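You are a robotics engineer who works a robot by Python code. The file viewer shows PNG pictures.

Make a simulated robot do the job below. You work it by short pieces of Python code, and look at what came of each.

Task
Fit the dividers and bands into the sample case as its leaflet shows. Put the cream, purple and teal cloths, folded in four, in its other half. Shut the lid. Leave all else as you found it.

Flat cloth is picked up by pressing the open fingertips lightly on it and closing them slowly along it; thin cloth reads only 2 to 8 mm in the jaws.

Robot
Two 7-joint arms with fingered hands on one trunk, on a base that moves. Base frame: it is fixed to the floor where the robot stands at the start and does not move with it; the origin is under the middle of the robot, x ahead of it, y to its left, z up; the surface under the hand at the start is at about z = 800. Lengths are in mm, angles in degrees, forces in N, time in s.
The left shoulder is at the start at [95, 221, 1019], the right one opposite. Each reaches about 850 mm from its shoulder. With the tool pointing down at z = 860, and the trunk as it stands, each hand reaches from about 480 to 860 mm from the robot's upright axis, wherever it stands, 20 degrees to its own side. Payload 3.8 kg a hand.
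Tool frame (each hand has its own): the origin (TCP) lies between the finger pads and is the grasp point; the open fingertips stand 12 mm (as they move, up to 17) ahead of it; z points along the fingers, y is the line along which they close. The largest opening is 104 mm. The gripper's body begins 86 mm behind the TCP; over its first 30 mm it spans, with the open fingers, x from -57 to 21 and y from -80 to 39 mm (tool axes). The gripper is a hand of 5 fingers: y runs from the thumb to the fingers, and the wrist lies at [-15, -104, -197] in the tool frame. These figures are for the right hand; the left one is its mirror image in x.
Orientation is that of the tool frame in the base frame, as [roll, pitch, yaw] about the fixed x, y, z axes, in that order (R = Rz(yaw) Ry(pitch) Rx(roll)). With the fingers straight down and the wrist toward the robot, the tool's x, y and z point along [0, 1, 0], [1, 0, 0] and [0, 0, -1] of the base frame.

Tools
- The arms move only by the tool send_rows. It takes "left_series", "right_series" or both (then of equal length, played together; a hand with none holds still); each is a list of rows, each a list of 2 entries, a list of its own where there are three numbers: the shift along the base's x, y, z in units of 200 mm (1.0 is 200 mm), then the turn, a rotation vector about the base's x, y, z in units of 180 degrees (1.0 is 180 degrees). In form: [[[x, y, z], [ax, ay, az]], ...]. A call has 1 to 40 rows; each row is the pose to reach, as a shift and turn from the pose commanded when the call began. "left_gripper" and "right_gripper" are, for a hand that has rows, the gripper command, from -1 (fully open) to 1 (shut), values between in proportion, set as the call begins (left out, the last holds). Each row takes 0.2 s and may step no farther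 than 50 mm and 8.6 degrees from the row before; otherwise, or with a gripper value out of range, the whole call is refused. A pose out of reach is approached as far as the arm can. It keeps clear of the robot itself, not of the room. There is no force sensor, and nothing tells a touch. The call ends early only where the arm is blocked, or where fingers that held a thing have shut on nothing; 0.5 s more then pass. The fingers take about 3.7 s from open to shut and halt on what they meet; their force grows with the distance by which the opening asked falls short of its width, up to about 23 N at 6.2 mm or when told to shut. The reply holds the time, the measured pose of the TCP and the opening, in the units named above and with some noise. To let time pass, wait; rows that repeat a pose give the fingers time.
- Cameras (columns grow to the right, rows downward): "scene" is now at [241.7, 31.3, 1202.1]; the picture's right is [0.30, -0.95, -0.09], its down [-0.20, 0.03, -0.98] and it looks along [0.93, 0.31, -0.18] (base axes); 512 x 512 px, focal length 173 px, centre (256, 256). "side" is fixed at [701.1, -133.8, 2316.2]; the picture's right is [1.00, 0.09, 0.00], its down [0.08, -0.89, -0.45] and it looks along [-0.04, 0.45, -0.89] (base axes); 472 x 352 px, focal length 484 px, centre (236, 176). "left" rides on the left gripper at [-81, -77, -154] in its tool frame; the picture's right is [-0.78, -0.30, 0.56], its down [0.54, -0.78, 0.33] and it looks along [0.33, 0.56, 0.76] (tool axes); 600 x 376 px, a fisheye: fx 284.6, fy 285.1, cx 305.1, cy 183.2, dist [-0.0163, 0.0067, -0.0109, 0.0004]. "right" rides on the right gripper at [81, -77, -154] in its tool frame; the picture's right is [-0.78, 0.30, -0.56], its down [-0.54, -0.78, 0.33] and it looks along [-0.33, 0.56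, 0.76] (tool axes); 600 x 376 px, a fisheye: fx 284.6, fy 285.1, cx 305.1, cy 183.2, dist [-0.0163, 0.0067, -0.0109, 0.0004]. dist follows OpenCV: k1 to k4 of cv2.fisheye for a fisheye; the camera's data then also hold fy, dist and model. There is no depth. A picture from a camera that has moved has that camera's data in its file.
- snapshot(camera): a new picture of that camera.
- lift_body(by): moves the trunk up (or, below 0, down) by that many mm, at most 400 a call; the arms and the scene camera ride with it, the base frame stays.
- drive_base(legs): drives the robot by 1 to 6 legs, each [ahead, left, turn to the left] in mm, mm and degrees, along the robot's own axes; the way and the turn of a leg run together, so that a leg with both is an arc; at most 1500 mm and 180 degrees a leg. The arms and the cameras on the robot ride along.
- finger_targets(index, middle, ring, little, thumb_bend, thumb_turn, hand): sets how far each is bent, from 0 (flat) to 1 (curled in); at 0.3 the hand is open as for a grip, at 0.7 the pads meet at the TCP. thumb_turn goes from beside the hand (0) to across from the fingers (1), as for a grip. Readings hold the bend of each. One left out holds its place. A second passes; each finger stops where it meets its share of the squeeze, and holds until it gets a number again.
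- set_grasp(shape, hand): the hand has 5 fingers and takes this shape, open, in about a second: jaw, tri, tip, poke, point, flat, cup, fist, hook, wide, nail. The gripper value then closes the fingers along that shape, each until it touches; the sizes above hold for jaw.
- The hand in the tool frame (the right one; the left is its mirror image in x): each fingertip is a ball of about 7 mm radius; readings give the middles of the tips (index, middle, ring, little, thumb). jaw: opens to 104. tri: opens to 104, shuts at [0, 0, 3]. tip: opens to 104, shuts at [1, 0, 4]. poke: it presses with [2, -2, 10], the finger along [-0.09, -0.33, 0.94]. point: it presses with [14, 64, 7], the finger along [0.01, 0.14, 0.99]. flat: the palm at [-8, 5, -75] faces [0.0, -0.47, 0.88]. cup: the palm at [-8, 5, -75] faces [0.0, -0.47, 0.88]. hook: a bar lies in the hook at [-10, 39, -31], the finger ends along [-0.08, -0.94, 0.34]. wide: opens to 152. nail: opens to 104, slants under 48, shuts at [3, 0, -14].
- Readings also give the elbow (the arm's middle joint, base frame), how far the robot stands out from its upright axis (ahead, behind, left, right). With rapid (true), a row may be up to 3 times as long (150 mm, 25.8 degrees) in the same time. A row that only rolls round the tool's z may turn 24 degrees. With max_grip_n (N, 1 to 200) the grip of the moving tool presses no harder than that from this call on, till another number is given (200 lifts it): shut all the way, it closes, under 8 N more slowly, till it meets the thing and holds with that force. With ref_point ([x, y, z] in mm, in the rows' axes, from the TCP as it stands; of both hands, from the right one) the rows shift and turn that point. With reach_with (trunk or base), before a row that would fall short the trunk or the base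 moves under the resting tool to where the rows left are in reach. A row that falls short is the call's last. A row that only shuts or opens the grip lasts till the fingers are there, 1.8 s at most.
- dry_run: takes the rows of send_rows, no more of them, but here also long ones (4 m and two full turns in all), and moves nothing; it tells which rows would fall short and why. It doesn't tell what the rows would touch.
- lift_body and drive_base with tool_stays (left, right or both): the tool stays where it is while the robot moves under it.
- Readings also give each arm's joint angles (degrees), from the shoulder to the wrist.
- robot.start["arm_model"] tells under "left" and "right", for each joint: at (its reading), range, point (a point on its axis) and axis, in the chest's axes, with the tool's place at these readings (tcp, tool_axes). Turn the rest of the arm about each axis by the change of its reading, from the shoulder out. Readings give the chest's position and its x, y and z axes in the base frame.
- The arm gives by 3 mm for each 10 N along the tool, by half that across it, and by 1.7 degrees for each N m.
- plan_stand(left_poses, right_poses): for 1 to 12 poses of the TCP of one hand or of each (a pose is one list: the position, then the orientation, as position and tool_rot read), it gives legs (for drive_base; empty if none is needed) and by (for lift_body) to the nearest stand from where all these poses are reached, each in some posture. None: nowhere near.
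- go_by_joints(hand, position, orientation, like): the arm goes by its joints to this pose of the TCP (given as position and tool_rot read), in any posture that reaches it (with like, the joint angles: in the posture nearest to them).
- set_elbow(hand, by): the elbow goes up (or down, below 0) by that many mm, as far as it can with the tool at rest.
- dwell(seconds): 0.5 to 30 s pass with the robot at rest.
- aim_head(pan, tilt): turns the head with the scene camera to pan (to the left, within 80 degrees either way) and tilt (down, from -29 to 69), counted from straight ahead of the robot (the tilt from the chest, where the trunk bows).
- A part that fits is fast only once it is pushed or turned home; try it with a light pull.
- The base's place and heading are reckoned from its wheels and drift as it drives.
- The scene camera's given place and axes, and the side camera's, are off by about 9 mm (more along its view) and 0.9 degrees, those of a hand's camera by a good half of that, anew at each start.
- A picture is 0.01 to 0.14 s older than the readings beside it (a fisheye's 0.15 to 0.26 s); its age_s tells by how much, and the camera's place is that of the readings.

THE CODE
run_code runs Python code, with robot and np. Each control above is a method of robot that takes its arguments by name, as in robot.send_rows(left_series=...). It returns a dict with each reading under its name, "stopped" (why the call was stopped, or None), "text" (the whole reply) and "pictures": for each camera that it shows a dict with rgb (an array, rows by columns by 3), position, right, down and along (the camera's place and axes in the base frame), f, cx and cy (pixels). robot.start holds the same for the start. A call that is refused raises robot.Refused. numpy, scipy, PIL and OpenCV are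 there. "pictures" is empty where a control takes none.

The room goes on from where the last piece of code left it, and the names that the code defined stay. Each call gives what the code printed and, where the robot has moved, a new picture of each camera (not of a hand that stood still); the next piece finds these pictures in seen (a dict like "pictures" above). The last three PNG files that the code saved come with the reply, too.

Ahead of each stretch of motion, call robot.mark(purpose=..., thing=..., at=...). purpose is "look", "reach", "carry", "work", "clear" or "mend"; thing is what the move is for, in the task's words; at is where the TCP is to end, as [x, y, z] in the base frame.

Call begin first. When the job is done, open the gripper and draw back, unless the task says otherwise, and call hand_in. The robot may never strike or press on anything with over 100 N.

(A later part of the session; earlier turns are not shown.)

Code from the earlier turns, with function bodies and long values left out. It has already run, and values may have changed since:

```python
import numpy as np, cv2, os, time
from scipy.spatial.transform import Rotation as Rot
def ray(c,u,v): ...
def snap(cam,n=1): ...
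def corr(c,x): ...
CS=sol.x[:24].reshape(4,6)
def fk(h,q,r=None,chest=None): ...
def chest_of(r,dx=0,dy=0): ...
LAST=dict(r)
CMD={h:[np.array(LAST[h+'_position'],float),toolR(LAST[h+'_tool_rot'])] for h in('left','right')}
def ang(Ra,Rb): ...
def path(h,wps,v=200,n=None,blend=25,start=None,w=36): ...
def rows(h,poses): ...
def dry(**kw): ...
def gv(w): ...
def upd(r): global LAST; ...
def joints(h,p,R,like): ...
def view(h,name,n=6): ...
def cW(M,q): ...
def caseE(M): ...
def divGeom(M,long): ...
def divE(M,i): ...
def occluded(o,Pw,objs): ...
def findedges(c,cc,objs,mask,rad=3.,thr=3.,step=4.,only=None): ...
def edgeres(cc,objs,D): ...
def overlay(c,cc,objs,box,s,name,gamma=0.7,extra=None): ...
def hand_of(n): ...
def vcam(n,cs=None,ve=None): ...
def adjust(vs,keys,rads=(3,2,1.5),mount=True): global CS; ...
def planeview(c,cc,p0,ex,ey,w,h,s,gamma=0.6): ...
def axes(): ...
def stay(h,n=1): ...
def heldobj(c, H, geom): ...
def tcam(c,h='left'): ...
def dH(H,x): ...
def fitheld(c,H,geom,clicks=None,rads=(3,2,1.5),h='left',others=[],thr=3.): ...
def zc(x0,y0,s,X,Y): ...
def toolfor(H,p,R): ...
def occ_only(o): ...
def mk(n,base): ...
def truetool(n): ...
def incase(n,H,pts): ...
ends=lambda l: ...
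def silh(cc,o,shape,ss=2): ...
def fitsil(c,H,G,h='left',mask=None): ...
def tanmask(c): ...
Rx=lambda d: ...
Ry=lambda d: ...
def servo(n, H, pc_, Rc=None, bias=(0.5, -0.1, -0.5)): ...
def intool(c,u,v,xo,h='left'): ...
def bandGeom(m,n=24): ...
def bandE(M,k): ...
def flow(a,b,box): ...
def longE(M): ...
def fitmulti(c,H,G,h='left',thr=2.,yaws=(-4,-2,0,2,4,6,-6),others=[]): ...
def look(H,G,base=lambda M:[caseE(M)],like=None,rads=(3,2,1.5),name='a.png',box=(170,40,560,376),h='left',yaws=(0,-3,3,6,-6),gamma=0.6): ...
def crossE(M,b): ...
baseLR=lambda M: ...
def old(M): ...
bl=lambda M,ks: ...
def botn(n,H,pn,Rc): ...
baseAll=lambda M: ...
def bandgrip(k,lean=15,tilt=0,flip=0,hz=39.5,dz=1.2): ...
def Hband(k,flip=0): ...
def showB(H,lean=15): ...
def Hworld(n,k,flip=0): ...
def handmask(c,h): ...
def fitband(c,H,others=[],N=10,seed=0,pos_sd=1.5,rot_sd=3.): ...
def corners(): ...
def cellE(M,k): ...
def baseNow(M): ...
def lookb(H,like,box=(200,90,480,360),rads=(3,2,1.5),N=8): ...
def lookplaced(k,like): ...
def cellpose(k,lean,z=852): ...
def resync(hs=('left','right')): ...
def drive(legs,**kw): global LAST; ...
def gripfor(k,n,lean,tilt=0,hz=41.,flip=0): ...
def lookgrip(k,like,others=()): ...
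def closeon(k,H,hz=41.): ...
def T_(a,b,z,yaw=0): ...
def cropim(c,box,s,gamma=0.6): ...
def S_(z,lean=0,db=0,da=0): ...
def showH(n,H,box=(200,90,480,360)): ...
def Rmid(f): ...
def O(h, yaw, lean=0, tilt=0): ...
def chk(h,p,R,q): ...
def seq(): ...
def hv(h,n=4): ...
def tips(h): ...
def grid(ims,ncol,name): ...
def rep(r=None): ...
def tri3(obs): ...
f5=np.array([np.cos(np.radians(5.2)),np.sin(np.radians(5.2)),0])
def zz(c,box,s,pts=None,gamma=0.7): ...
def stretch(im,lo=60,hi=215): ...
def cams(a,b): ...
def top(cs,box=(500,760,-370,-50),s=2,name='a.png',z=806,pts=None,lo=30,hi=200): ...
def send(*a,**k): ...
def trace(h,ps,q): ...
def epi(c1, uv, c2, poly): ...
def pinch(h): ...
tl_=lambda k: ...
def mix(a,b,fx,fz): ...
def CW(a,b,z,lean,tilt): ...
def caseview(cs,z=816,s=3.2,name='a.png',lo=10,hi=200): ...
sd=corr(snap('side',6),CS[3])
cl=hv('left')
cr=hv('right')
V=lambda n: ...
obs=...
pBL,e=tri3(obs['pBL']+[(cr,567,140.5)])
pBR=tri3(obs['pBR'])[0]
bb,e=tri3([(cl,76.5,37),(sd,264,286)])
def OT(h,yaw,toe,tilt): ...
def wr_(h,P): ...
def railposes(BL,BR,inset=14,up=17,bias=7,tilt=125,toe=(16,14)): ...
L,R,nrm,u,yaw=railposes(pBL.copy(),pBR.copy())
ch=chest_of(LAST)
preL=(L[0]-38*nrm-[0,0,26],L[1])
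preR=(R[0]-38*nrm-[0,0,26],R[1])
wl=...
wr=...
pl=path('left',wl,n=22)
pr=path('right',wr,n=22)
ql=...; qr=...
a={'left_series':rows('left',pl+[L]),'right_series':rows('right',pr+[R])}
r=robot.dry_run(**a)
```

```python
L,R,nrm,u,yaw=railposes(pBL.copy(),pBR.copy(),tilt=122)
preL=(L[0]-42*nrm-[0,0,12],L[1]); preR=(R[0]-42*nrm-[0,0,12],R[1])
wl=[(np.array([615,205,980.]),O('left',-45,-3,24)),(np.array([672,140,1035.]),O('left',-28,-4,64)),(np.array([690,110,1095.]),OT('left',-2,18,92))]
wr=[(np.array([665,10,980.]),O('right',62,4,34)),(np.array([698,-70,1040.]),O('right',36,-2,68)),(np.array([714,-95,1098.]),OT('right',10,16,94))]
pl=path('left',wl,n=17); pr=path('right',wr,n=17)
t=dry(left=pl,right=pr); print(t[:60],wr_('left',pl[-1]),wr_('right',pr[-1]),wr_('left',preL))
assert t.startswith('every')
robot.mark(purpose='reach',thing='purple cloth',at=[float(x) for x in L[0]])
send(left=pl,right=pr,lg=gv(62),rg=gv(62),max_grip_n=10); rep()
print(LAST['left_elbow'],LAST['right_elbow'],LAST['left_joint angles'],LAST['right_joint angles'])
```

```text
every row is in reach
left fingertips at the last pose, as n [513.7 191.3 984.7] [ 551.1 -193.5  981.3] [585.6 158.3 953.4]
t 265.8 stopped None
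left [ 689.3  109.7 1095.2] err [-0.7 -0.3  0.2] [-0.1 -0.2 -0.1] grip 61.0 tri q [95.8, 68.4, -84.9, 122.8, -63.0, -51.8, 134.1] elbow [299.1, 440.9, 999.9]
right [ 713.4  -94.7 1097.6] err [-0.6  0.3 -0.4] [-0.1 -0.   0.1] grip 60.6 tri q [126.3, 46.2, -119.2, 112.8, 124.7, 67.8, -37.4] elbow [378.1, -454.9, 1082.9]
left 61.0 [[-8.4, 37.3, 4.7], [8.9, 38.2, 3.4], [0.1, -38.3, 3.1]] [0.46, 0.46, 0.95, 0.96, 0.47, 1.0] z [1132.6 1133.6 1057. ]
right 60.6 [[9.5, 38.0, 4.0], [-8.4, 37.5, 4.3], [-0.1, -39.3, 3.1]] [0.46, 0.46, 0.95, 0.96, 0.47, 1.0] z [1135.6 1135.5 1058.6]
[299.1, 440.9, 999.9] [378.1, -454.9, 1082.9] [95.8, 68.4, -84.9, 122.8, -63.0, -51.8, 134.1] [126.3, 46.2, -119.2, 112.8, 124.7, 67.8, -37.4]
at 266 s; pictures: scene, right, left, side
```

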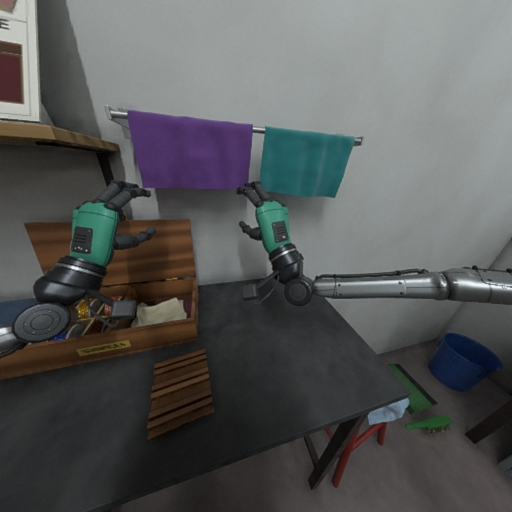

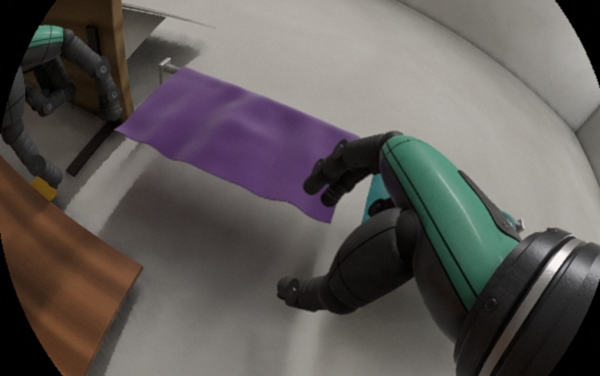

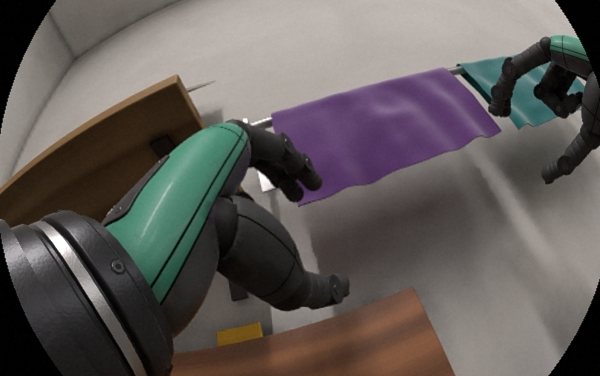

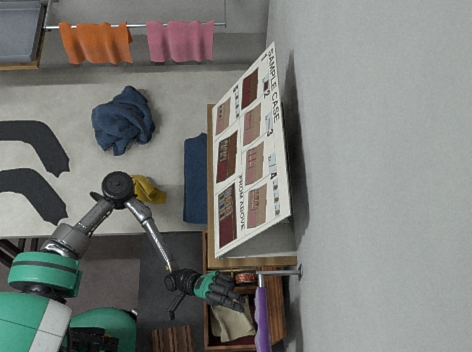

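```python
cl=hv('left'); cr=hv('right'); sc=corr(snap('scene',6),CS[0]); CLa,CRa=cl,cr
P=np.array([pBL,pBR,tri3(obs['tBL'])[0]])
grid([zz(cl,(270,160,360,230),7,P),zz(cl,(460,90,550,160),7,P),zz(cr,(90,100,180,170),7,P),zz(cr,(280,170,370,240),7,P)],2,'a.png')
```

```text
at 266 s; pictures: a.png
```

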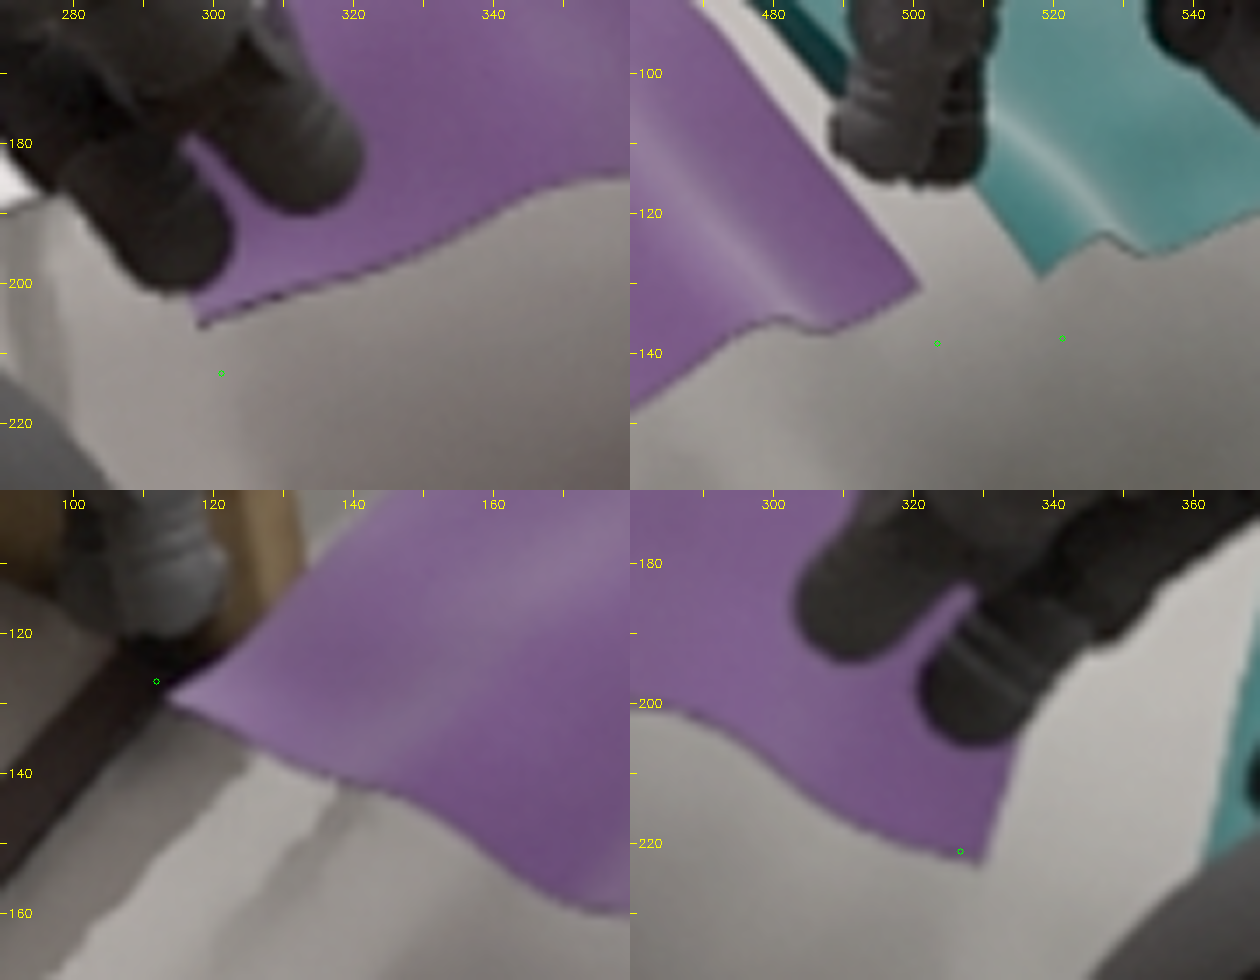

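```python
def near(c,uv,P):
    d=ray(c,*uv); d=d/np.linalg.norm(d); return c['position']+d*((P-c['position'])@d)
BLl=near(cl,(298,206.5),pBL); BRr=near(cr,(330,223.3),pBR); print(BLl,BRr)
print(tri3([(cl,298,206.5),(cr,113,129.5)]),tri3([(cl,501,131),(cr,330,223.3)]))
print(tri3([(sc,142.2,187.6),(cr,113,129.5)]),tri3([(sc,247.3,188.3),(cr,330,223.3)]),tri3([(sc,142.2,187.6),(cl,298,206.5)]))
L,R,nrm,u,yaw=railposes(BLl.copy(),BRr.copy(),tilt=122); print(L[0],R[0],np.linalg.norm(L[0]-R[0]))
preL=(L[0]-36*nrm-[0,0,12],L[1]); preR=(R[0]-36*nrm-[0,0,12],R[1])
pl=path('left',[preL,L],n=9,blend=12); pr=path('right',[preR,R],n=9,blend=12)
print(dry(left=pl,right=pr)[:100])
for a in pl: print(a[0].round(),'thumb',(a[0]+a[1]@[0,-38.5,3]).round(),'idx',(a[0]+a[1]@[-8,38,4]).round(),wr_('left',a).round())
```

```text
[ 724.7  120.  1139.8] [ 754.1 -111.4 1135.9]
(array([ 731. ,  120.8, 1139.1]), [4.6, 3.9]) (array([ 755.6, -112. , 1142.1]), [4.2, 5.2])
(array([ 731.7,  121.1, 1134.2]), [0.7, 1.3]) (array([ 755.7, -109.8, 1136.7]), [0.7, 2.0]) (array([ 718.5,  118. , 1135.1]), [0.8, 1.6])
[ 733.4  107.  1156.8] [ 759.3  -96.6 1152.9] 205.32988291767032
every row is in reach
left fingertips at the last pose, as now bent (base frame): [[715.0, 96.0, 119
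[ 690.  110. 1098.] thumb [ 696.  109. 1060.] idx [ 689.  101. 1136.] [517. 189. 982.]
[ 691.  109. 1105.] thumb [ 699.  108. 1067.] idx [ 688.  100. 1142.] [524. 184. 977.]
[ 693.  107. 1112.] thumb [ 704.  107. 1076.] idx [ 686.   98. 1150.] [535. 178. 972.]
[ 694.  106. 1120.] thumb [ 708.  106. 1085.] idx [ 684.   97. 1157.] [546. 172. 967.]
[ 695.  105. 1128.] thumb [ 712.  106. 1094.] idx [ 683.   95. 1164.] [559. 167. 963.]
[ 696.  104. 1136.] thumb [ 716.  105. 1103.] idx [ 682.   93. 1171.] [572. 162. 960.]
[ 701.  103. 1146.] thumb [ 724.  105. 1114.] idx [ 684.   92. 1179.] [591. 159. 960.]
[ 723.  106. 1153.] thumb [ 745.  108. 1122.] idx [ 705.   95. 1186.] [613. 161. 967.]
[ 733.  107. 1157.] thumb [ 756.  109. 1126.] idx [ 716.   96. 1190.] [624. 162. 970.]
at 266 s; pictures: scene, side
```

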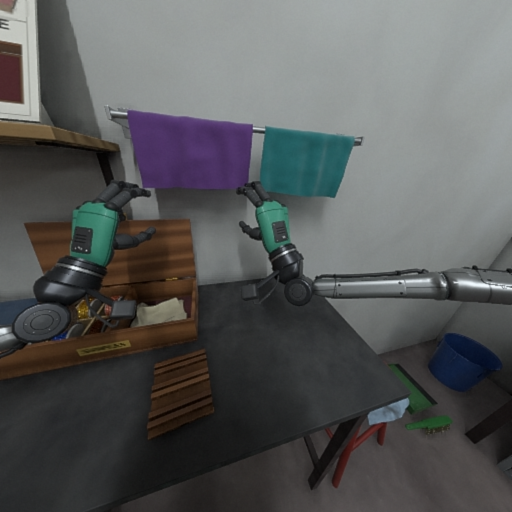

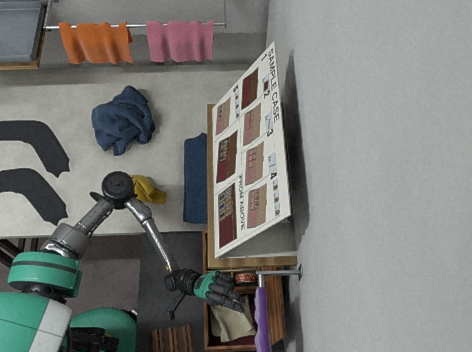

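```python
send(left=pl,right=pr)
print(LAST['left_elbow'],LAST['right_elbow'])
import time; time.sleep(0.3)
cl=hv('left'); cr=hv('right'); sc=corr(snap('scene',4),CS[0])
grid([zz(cl,(230,130,410,320),3.5,np.array([CMD['left'][0],BLl])),zz(cr,(220,130,400,320),3.5,np.array([CMD['right'][0],BRr])),zz(sc,(100,130,290,240),3.3)],2,'a.png')
```

```text
t 268.2 stopped None
left [ 732.3  107.2 1157.4] err [-1.1  0.2  0.6] [-0.1 -0.2 -0.1] grip 61.0 tri q [96.3, 48.9, -84.8, 95.5, -89.0, -70.5, 137.0] elbow [377.1, 380.0, 986.9]
right [ 759.3  -96.3 1152.2] err [-0.   0.3 -0.7] [-0.   0.  -0.2] grip 60.6 tri q [118.1, 29.1, -116.3, 81.0, 107.5, 86.1, -29.1] elbow [430.1, -381.0, 1062.9]
[377.1, 380.0, 986.9] [430.1, -381.0, 1062.9]
at 268 s; pictures: scene, right, left, side, a.png
```

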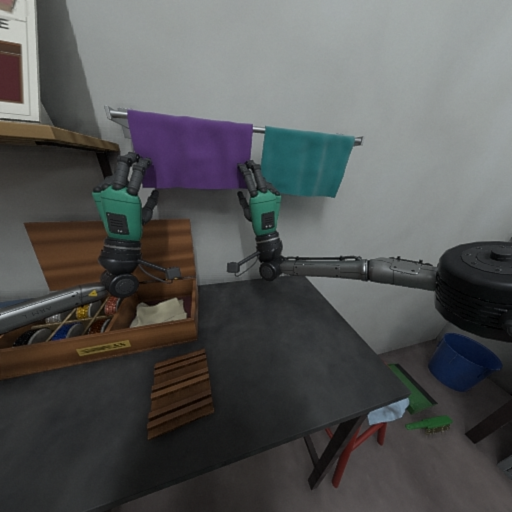

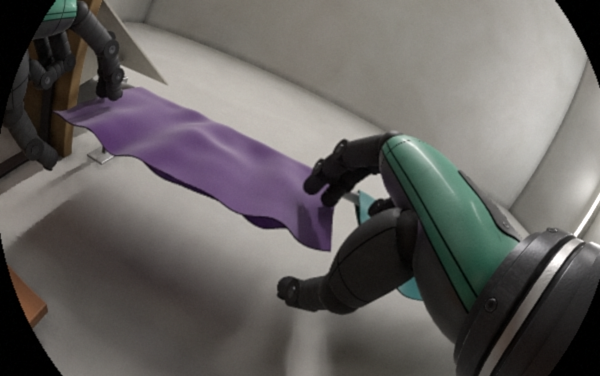

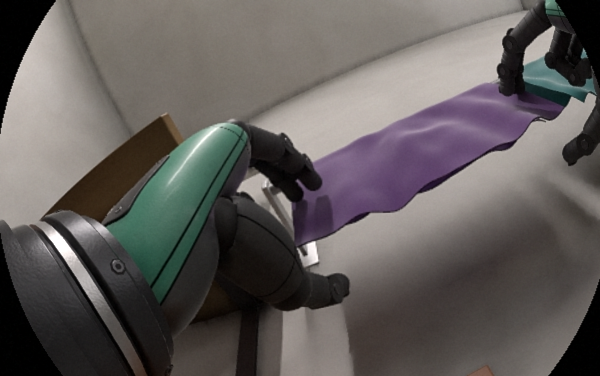

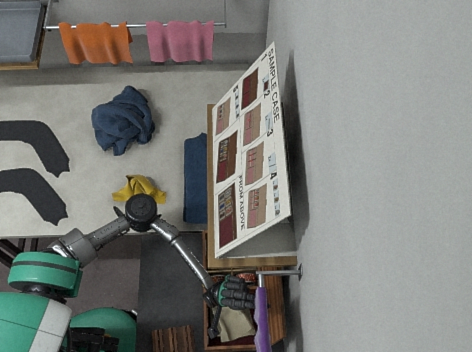

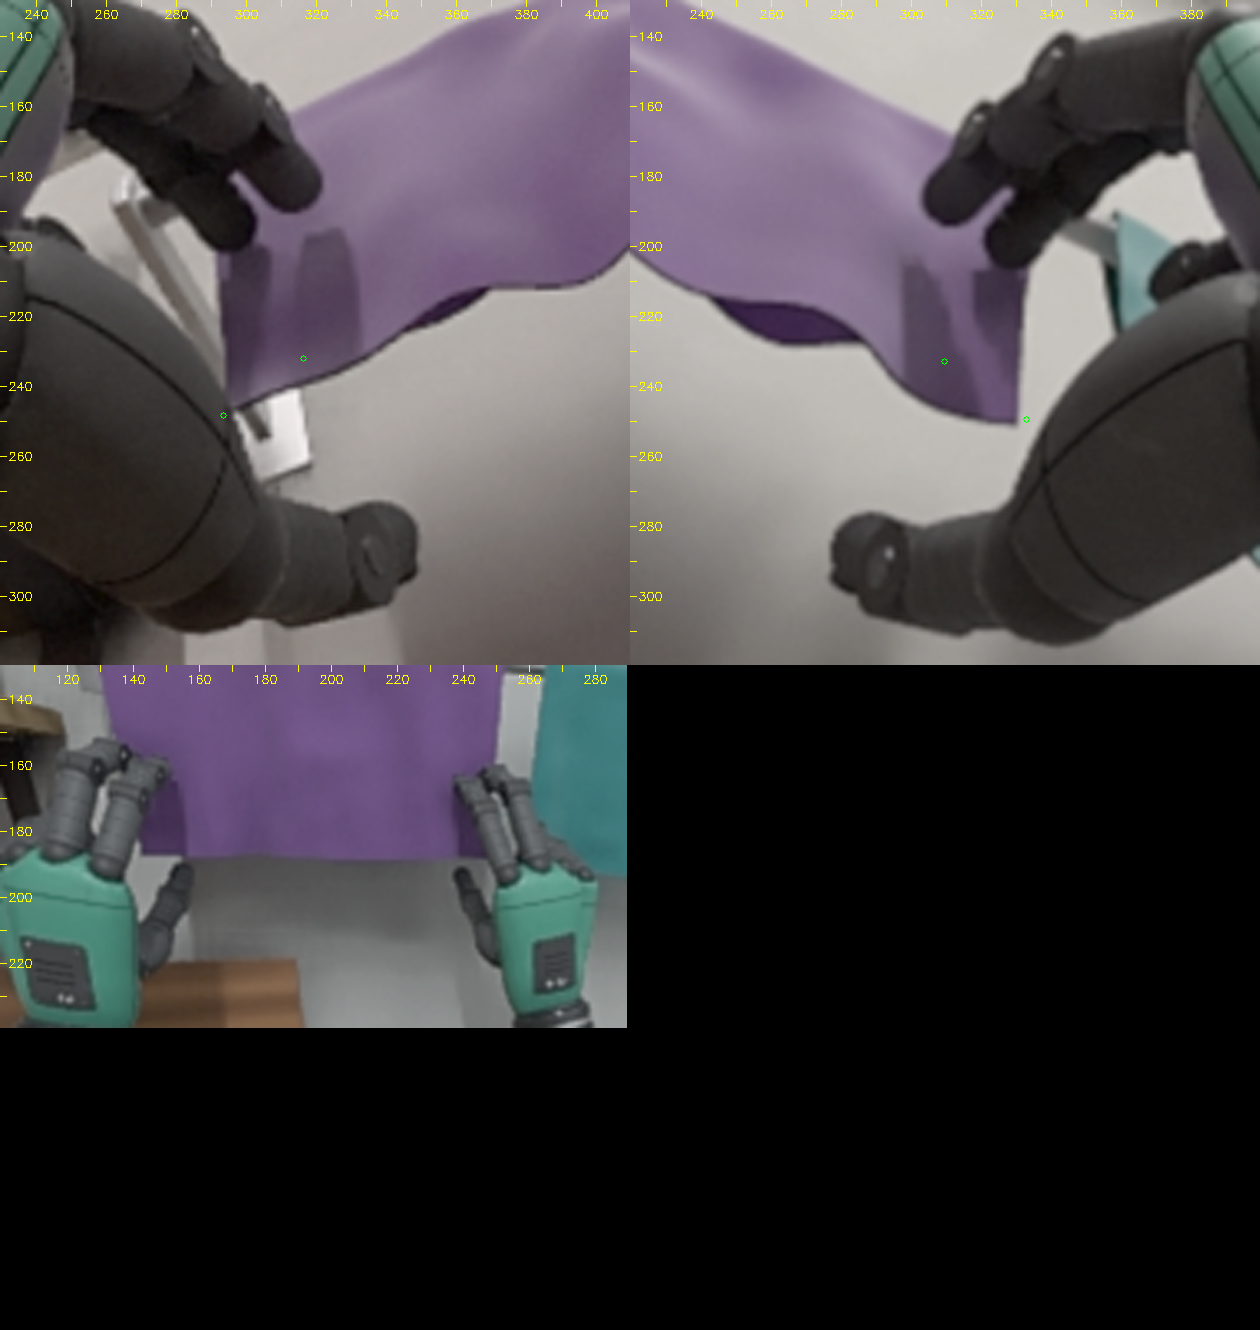

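```python
send(left=stay('left',2),right=stay('right',2),lg=1,rg=1,max_grip_n=10); rep()
time.sleep(0.3)
cl=hv('left'); cr=hv('right'); sc=corr(snap('scene',4),CS[0])
grid([zz(cl,(230,130,410,320),3.5),zz(cr,(220,130,400,320),3.5),zz(sc,(100,100,290,220),3.3)],2,'a.png')
```

```text
t 271.9 stopped None
left [ 733.4  107.2 1156.9] err [0.  0.2 0.1] [-0.1 -0.1 -0.1] grip 0.0 tri q [96.3, 48.8, -84.8, 95.5, -88.9, -70.4, 137.0] elbow [377.1, 380.0, 986.9]
right [ 759.3  -96.4 1152.2] err [-0.   0.2 -0.7] [-0.   0.  -0.2] grip 0.0 tri q [118.2, 29.2, -116.3, 81.1, 107.5, 86.1, -29.2] elbow [429.9, -381.9, 1063.0]
left 0.0 [[-8.0, -1.0, 2.8], [9.8, -0.3, 4.7], [1.9, -10.8, 4.2]] [0.71, 0.71, 1.0, 1.0, 0.7, 1.0] z [1156.3 1160.5 1150.2]
right 0.0 [[7.4, 3.1, 4.5], [-6.6, 2.6, 6.2], [-0.1, -10.4, 5.4]] [0.69, 0.7, 1.0, 1.0, 0.7, 1.0] z [1156.2 1158.4 1146.2]
at 272 s; pictures: scene, right, left, side, a.png
```

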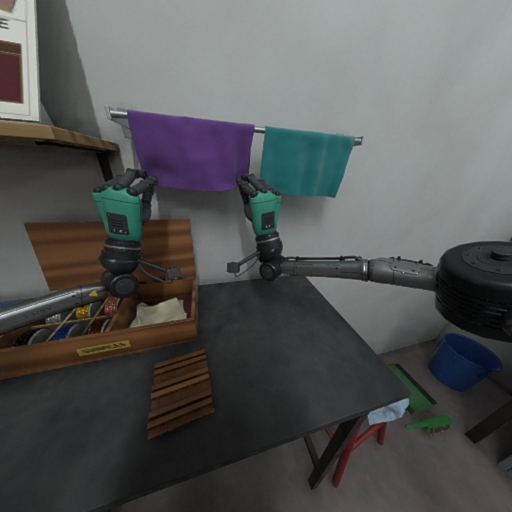

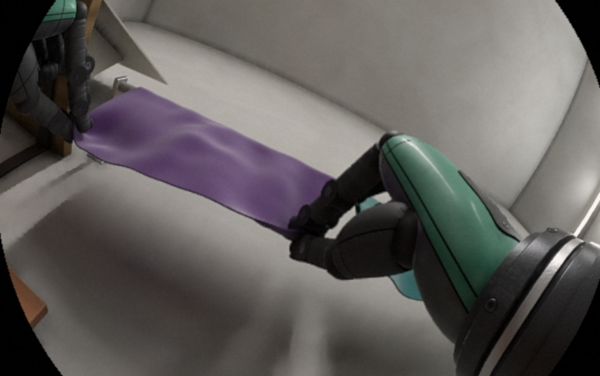

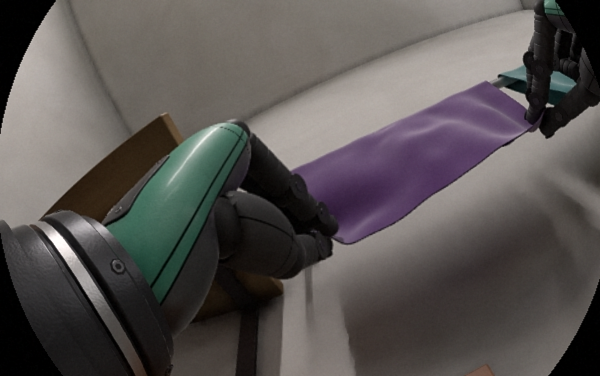

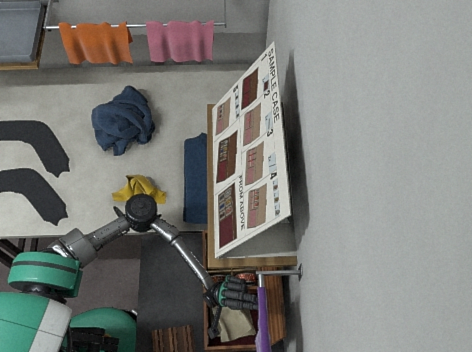

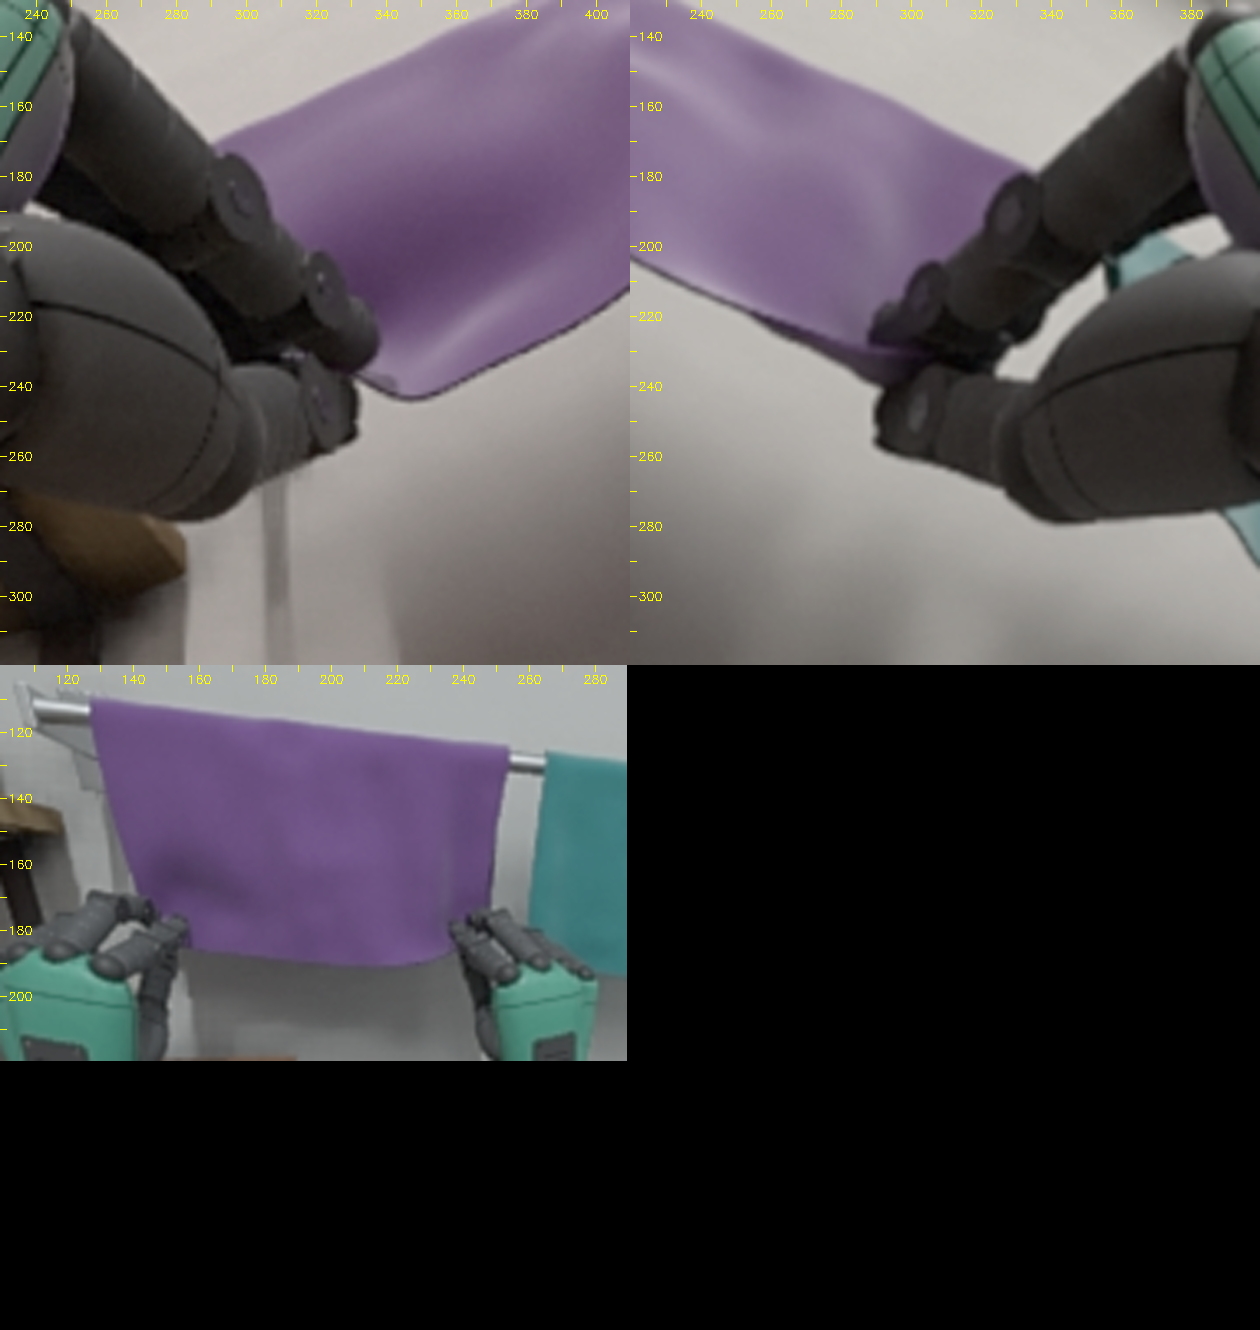

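```python
grid([zz(cl,(290,205,360,265),9,gamma=0.5),zz(cr,(270,205,340,265),9,gamma=0.5),zz(cr,(50,105,120,165),9,gamma=0.5),zz(cl,(500,95,570,155),9,gamma=0.5)],2,'a.png')
def both(wpL,sep,oL,oR):
    return [(np.array(p,float),a) for p,a in zip(wpL,oL)],[(np.array(p,float)+s,a) for p,s,a in zip(wpL,sep,oR)]
s0=CMD['right'][0]-CMD['left'][0]; s1=np.array([19,-203,0.]); print(s0)
wp=[(690,101,1138),(645,95,1134),(608,84,1136),(606,25,1134),(635,-55,1105),(655,-92,1066)]
tl=[104,74,46,28,20,20]
oL=[OT('left',5,17,t) for t in tl[:4]]+[O('left',2,-12,20)]*2; oR=[OT('right',8,15,t) for t in tl[:4]]+[O('right',9,-12,20)]*2
wl,wr=both(wp,[s0+(s1-s0)*f for f in(.1,.3,.6,.8,1,1)],oL,oR)
def path2(wl,wr,v=200,n=None,blend=25,w=36):
    # both hands share one timing: way points are matched by index
    A=[CMD['left']]+list(wl); B=[CMD['right']]+list(wr); D=[[],[]]
    for k in range(len(wl)):
        m=max(2,int(max(max(np.linalg.norm(X[k+1][0]-X[k][0]),ang(X[k+1][1],X[k][1])*5.8) for X in(A,B))/0.5))
        for j,X in enumerate((A,B)):
            t=np.arange(0 if k==0 else 1,m+1)/m; rv=Rot.from_matrix(X[k+1][1]@X[k][1].T).as_rotvec()
            D[j].append(np.c_[X[k][0]+np.outer(t,X[k+1][0]-X[k][0]),(Rot.from_rotvec(np.outer(t,rv))*Rot.from_matrix(X[k][1])).as_quat()])
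    out=[]; cost=[]
    for j in range(2):
        A_=np.vstack(D[j])
        for i in range(1,len(A_)):
            if A_[i,3:]@A_[i-1,3:]<0: A_[i,3:]*=-1
        k=int(blend*2); B_=A_.copy(); C=np.r_[np.zeros((1,7)),np.cumsum(A_,0)]
        for i in range(len(A_)):
            ww=min(k,i,len(A_)-1-i); B_[i]=(C[i+ww+1]-C[i-ww])/(2*ww+1)
        Rr=Rot.from_quat(B_[:,3:]); da=np.degrees((Rr[1:]*Rr[:-1].inv()).magnitude()); dp=np.linalg.norm(np.diff(B_[:,:3],axis=0),axis=1)
        out.append(B_); cost.append(np.maximum(dp/(v*.2),da/(w*.2)))
    s=np.r_[0,np.cumsum(np.maximum(*cost)+1e-9)]
    if n is None: n=int(np.ceil(s[-1]))+(2 if s[-1]>1.5 else 1 if s[-1]>0.6 else 0)
    n=max(n,1); k=np.arange(1,n+1); wt=np.minimum(1,np.minimum(k,n+1-k)/2.5); t=np.cumsum(wt)/wt.sum()*s[-1]
    res=[]
    for B_ in out:
        o=[]
        for x in t:
            b=np.array([np.interp(x,s,B_[:,j]) for j in range(7)]); o.append((b[:3],Rot.from_quat(b[3:]).as_matrix()))
        res.append(o)
    return res
pl,pr=path2(wl,wr,v=150); print(len(pl),dry(left=pl,right=pr)[:500])
for a,b in zip(pl,pr): print(a[0].round(),round(np.linalg.norm(a[0]-b[0]),1),round(cams(a,b)),wr_('left',a).round(),wr_('right',b).round())
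```

```text
[  25.9 -203.6   -3.9]
20 every row is in reach
left fingertips at the last pose, as now bent (base frame): [[655.0, -101.0, 1065.0], [655.0, -83.0, 1060.0], [626.0, -57.0, 1118.0], [623.0, -44.0, 1121.0], [646.0, -92.0, 1059.0]]
right fingertips at the last pose, as now bent (base frame): [[676.0, -286.0, 1065.0], [679.0, -299.0, 1060.0], [651.0, -335.0, 1116.0], [651.0, -347.0, 1119.0], [666.0, -294.0, 1058.0]]
[ 727.  106. 1154.] 205.3 130 [609. 162. 973.] [ 649. -174.  968.]
[ 713.  104. 1148.] 205.3 134 [579. 160. 979.] [ 619. -180.  974.]
[ 697.  102. 1141.] 205.2 140 [545. 159. 988.] [ 584. -186.  984.]
[ 684.  100. 1137.] 205.1 142 [ 515.  158. 1003.] [ 554. -191. 1000.]
[ 673.   99. 1137.] 205.1 143 [ 489.  155. 1023.] [ 528. -195. 1020.]
[ 663.   97. 1136.] 205.0 143 [ 466.  152. 1045.] [ 505. -198. 1042.]
[ 652.   96. 1135.] 204.9 144 [ 446.  150. 1068.] [ 485. -201. 1065.]
[ 642.   94. 1134.] 204.8 144 [ 430.  148. 1092.] [ 468. -203. 1090.]
[ 633.   91. 1135.] 204.7 144 [ 417.  145. 1118.] [ 455. -206. 1117.]
[ 624.   89. 1135.] 204.6 144 [ 407.  142. 1144.] [ 445. -209. 1144.]
[ 615.   86. 1136.] 204.5 143 [ 401.  139. 1171.] [ 438. -211. 1170.]
[ 608.   77. 1136.] 204.4 143 [ 400.  131. 1196.] [ 437. -220. 1196.]
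[ 607.   55. 1135.] 204.3 142 [ 408.  109. 1219.] [ 444. -241. 1220.]
[ 607.   31. 1134.] 204.2 141 [ 419.   86. 1241.] [ 455. -263. 1242.]
[ 614.    3. 1126.] 204.1 133 [ 434.   55. 1248.] [ 468. -284. 1249.]
[ 623.  -22. 1117.] 204.0 123 [ 449.   24. 1248.] [ 481. -304. 1249.]
[ 633.  -48. 1106.] 203.9 114 [ 464.   -6. 1246.] [ 494. -324. 1246.]
[ 643.  -69. 1090.] 203.9 110 [ 476.  -29. 1233.] [ 506. -343. 1233.]
[ 651.  -84. 1074.] 203.9 110 [ 484.  -45. 1217.] [ 514. -359. 1217.]
[ 655.  -92. 1066.] 203.9 110 [ 488.  -52. 1209.] [ 518. -366. 1209.]
at 272 s; pictures: scene, side, a.png
```

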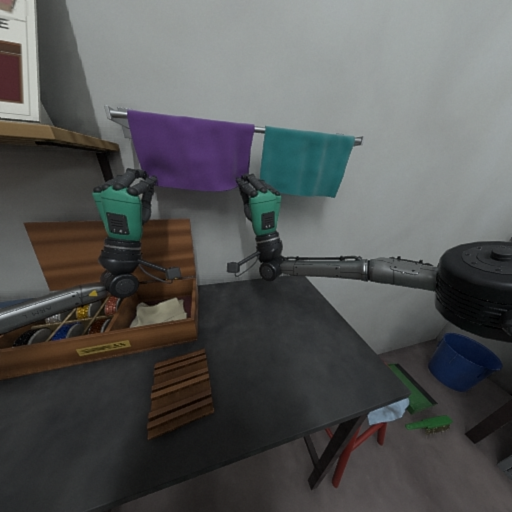

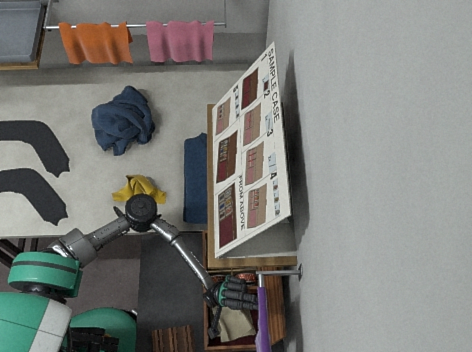

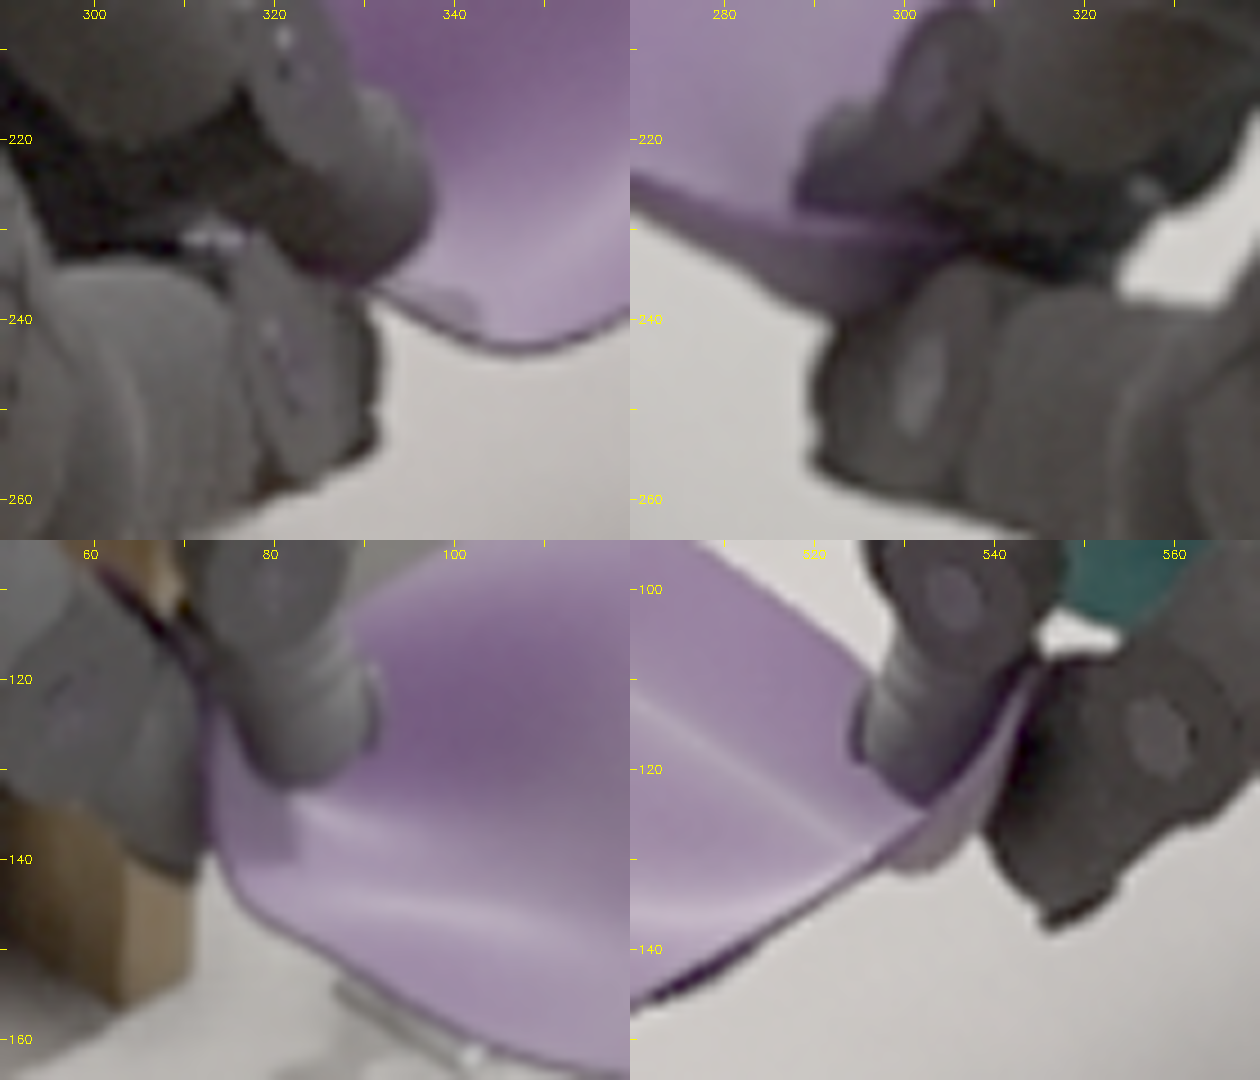

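```python
robot.mark(purpose='carry',thing='purple cloth',at=[655,-92,1066])
send(left=pl[:6],right=pr[:6]); rep()
```

```text
t 273.8 stopped None
left [ 661.6   96.8 1135.4] err [-1.3 -0.6 -0.2] [0.2 0.2 0.1] grip 0.0 tri q [99.7, 67.3, -78.2, 133.5, -34.3, -57.6, 107.1] elbow [305.0, 438.0, 1013.1]
right [ 686.9 -106.  1132.3] err [-0.4  0.1 -0.2] [ 0.1 -0.  -0.2] grip 0.0 tri q [134.6, 52.8, -116.5, 123.8, 142.8, 61.5, -48.9] elbow [345.9, -478.9, 1104.1]
left 0.0 [[-8.0, -1.0, 2.8], [9.8, -0.3, 4.7], [1.9, -10.8, 4.2]] [0.71, 0.71, 1.0, 1.0, 0.7, 1.0] z [1134.3 1134.6 1124.3]
right 0.0 [[7.5, 2.5, 3.7], [-6.6, 2.6, 6.2], [-0.1, -10.4, 5.4]] [0.69, 0.7, 1.0, 1.0, 0.7, 1.0] z [1134.7 1134.3 1121.6]
at 274 s; pictures: scene, right, left, side
```

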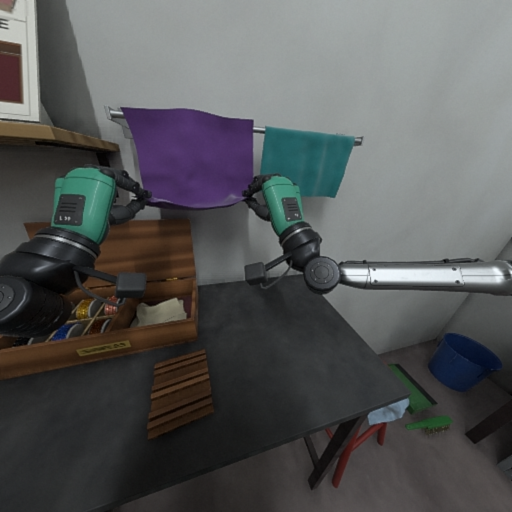

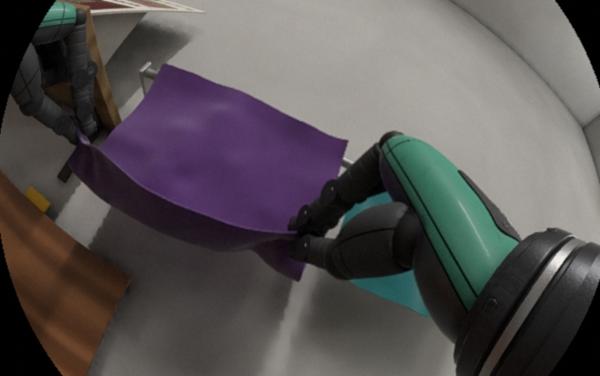

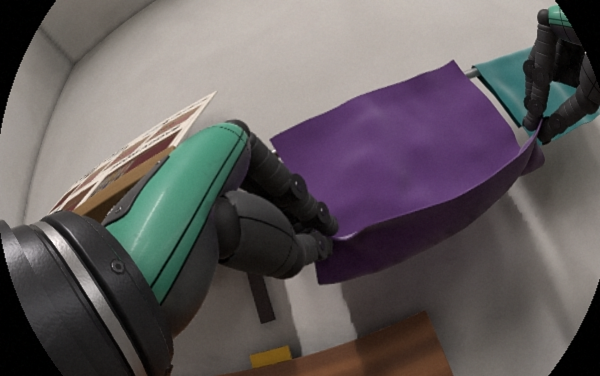

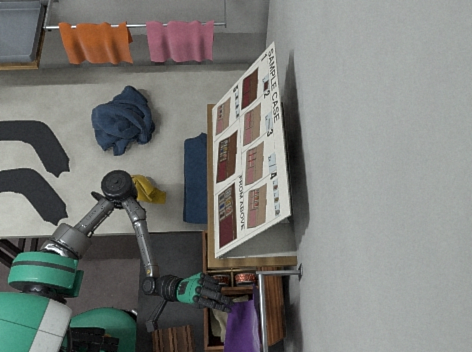

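```python
s0=CMD['right'][0]-CMD['left'][0]
wp=[(645,80,1138),(636,15,1136),(645,-58,1105),(655,-92,1066)]
oL=[OT('left',5,17,t) for t in (58,34)]+[O('left',2,-12,22),O('left',2,-12,20)]; oR=[OT('right',8,15,t) for t in (58,34)]+[O('right',9,-12,22),O('right',9,-12,20)]
s1=np.array([19,-204.5,0])
wl,wr=both(wp,[s0+(s1-s0)*f for f in(.3,.7,1,1)],oL,oR)
pl,pr=path2(wl,wr,v=150); t=dry(left=pl,right=pr); print(len(pl),t[:200]); assert t.startswith('every')
send(left=pl,right=pr); rep()
time.sleep(1.0)
cl=hv('left'); cr=hv('right'); sc=corr(snap('scene',4),CS[0])
grid([cl['rgb'],cr['rgb'],zz(sc,(200,170,420,370),3)],2,'a.png')
```

```text
14 right hand would fall short: row 4, 5, 6, 7, 8, 9, 10, 11, 12, 13, 14 (row 4: joint 1, 5 at its end (1 is at the shoulder); short by 7.0 mm and 7.0 degrees; another posture of the arm reaches the last
Traceback (most recent call last):
  File "code185", line 6, in <module>
    pl,pr=path2(wl,wr,v=150); t=dry(left=pl,right=pr); print(len(pl),t[:200]); assert t.startswith('every')
                                                                                      ~~~~~~~~~~~~^^^^^^^^^
AssertionError
at 278 s; pictures: scene, side
```

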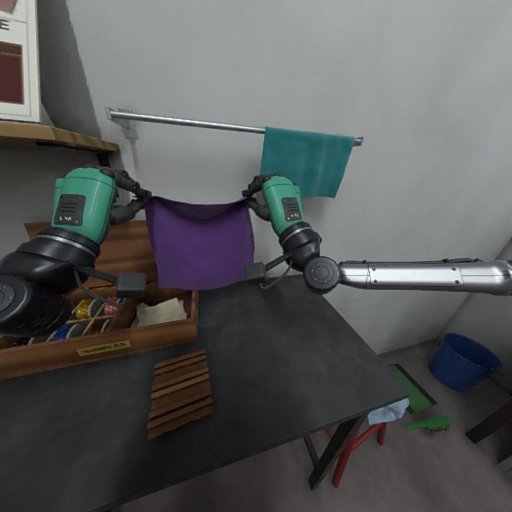

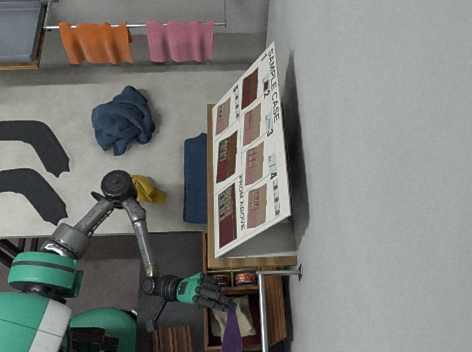

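```python
def laypath(hL,hR):
    offs=[(14,-2),(30,-8),(34,-17),(20,-24),(-6,-29),(-35,-37),(-62,-60),(-88,-90),(-108,-118),(-120,-136),(-123,-140)]
    tl=np.linspace(20,5,len(offs))
    return [(hL+f5*s+[0,0,h],O('left',2,-12,t)) for (s,h),t in zip(offs,tl)],[(hR+f5*s+[0,0,h],O('right',9,-12,t)) for (s,h),t in zip(offs,tl)]
hL=np.array([655,-92,1066.]); lL,lR=laypath(hL,hL+s1)
def trial(name,wp,tl,toeR,yawR):
    n=len(wp)
    oL=[OT('left',5,17,t) for t in tl[:-1]]+[O('left',2,-12,20)]; oR=[OT('right',y,to,t) for t,to,y in zip(tl[:-1],toeR,yawR)]+[O('right',9,-12,20)]
    wl,wr=both(wp,[s0+(s1-s0)*f for f in np.linspace(0,1,n+1)[1:]],oL,oR)
    pl,pr=path2(wl,wr,v=150); t=dry(left=pl+lL,right=pr+lR); print(name,len(pl),t.split('\n')[0][:260]); return pl,pr
A1=trial('old',[(645,95,1134),(608,84,1136),(606,25,1134),(635,-55,1105),(655,-92,1066)],[74,46,28,20,20],[15]*4,[8]*4)
A2=trial('right first',[(655,10,1132),(650,-70,1090),(655,-92,1066)],[80,60,20],[15]*2,[8]*2)
A3=trial('yaw',[(645,80,1138),(636,15,1136),(645,-58,1105),(655,-92,1066)],[58,34,22,20],[15]*3,[25,30,18])
A4=trial('low',[(650,10,1125),(645,-75,1066),(655,-92,1066)],[72,45,20],[15]*2,[12]*2)
ch=chest_of(LAST)
for q0 in ([126,21,-104,88,124,-30,-31],[134.6,52.8,-116.5,123.8,142.8,61.5,-48.9],[90,50,-70,100,20,-40,50]): chk('right',hL+s1,O('right',9,-12,20),np.array(q0,float))
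```

```text
old 15 right hand would fall short: row 3, 4, 5, 6, 7, 8, 9, 10, 11, 12, 13, 14, 15, 16, 17, 18, 19, 20, 21, 22, 23, 24, 25, 26 (row 3: joint 5 at its end (1 is at the shoulder); short by 5.0 mm and 3.0 degrees; another posture of the arm reaches the last pose; with 
right first 14 right hand would fall short: row 7, 8, 9, 10, 11, 12, 13, 14, 15, 16, 17, 18, 19, 20, 21, 22, 23, 24, 25 (row 7: joint 1, 5 at its end (1 is at the shoulder); short by 18.0 mm and 5.0 degrees; another posture of the arm reaches the last pose; with reach_with t
yaw 15 right hand would fall short: row 7, 8, 9, 10, 11, 12, 13, 14, 15, 16, 17, 18, 19, 20, 21, 22, 23, 24, 25, 26 (row 7: joint 1, 5 at its end (1 is at the shoulder); short by 18.0 mm and 7.0 degrees; another posture of the arm reaches the last pose; with reach_wi
low 13 right hand would fall short: row 6, 7, 8, 9, 10, 11, 12, 13, 14, 15, 16, 17, 18, 19, 20, 21, 22, 23, 24 (row 6: joint 1, 5 at its end (1 is at the shoulder); short by 17.0 mm and 5.0 degrees; another posture of the arm reaches the last pose; with reach_with th
right [ 674. -296. 1066.] [132.  73. -87. 108.  85. -59.  38.] err 0.0 elbow [ 267. -533. 1074.] wrist [ 518. -368. 1209.] cam [ 542. -262. 1199.]
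right [ 674. -296. 1066.] [140.  73. -96. 108.  86. -57.  38.] err 0.0 elbow [ 262. -533. 1084.] wrist [ 518. -368. 1209.] cam [ 542. -262. 1199.]
right [ 674. -296. 1066.] [102.  69. -53. 108.  78. -68.  36.] err 0.0 elbow [ 290. -527. 1032.] wrist [ 518. -368. 1209.] cam [ 542. -262. 1199.]
at 279 s; pictures: scene, side
```

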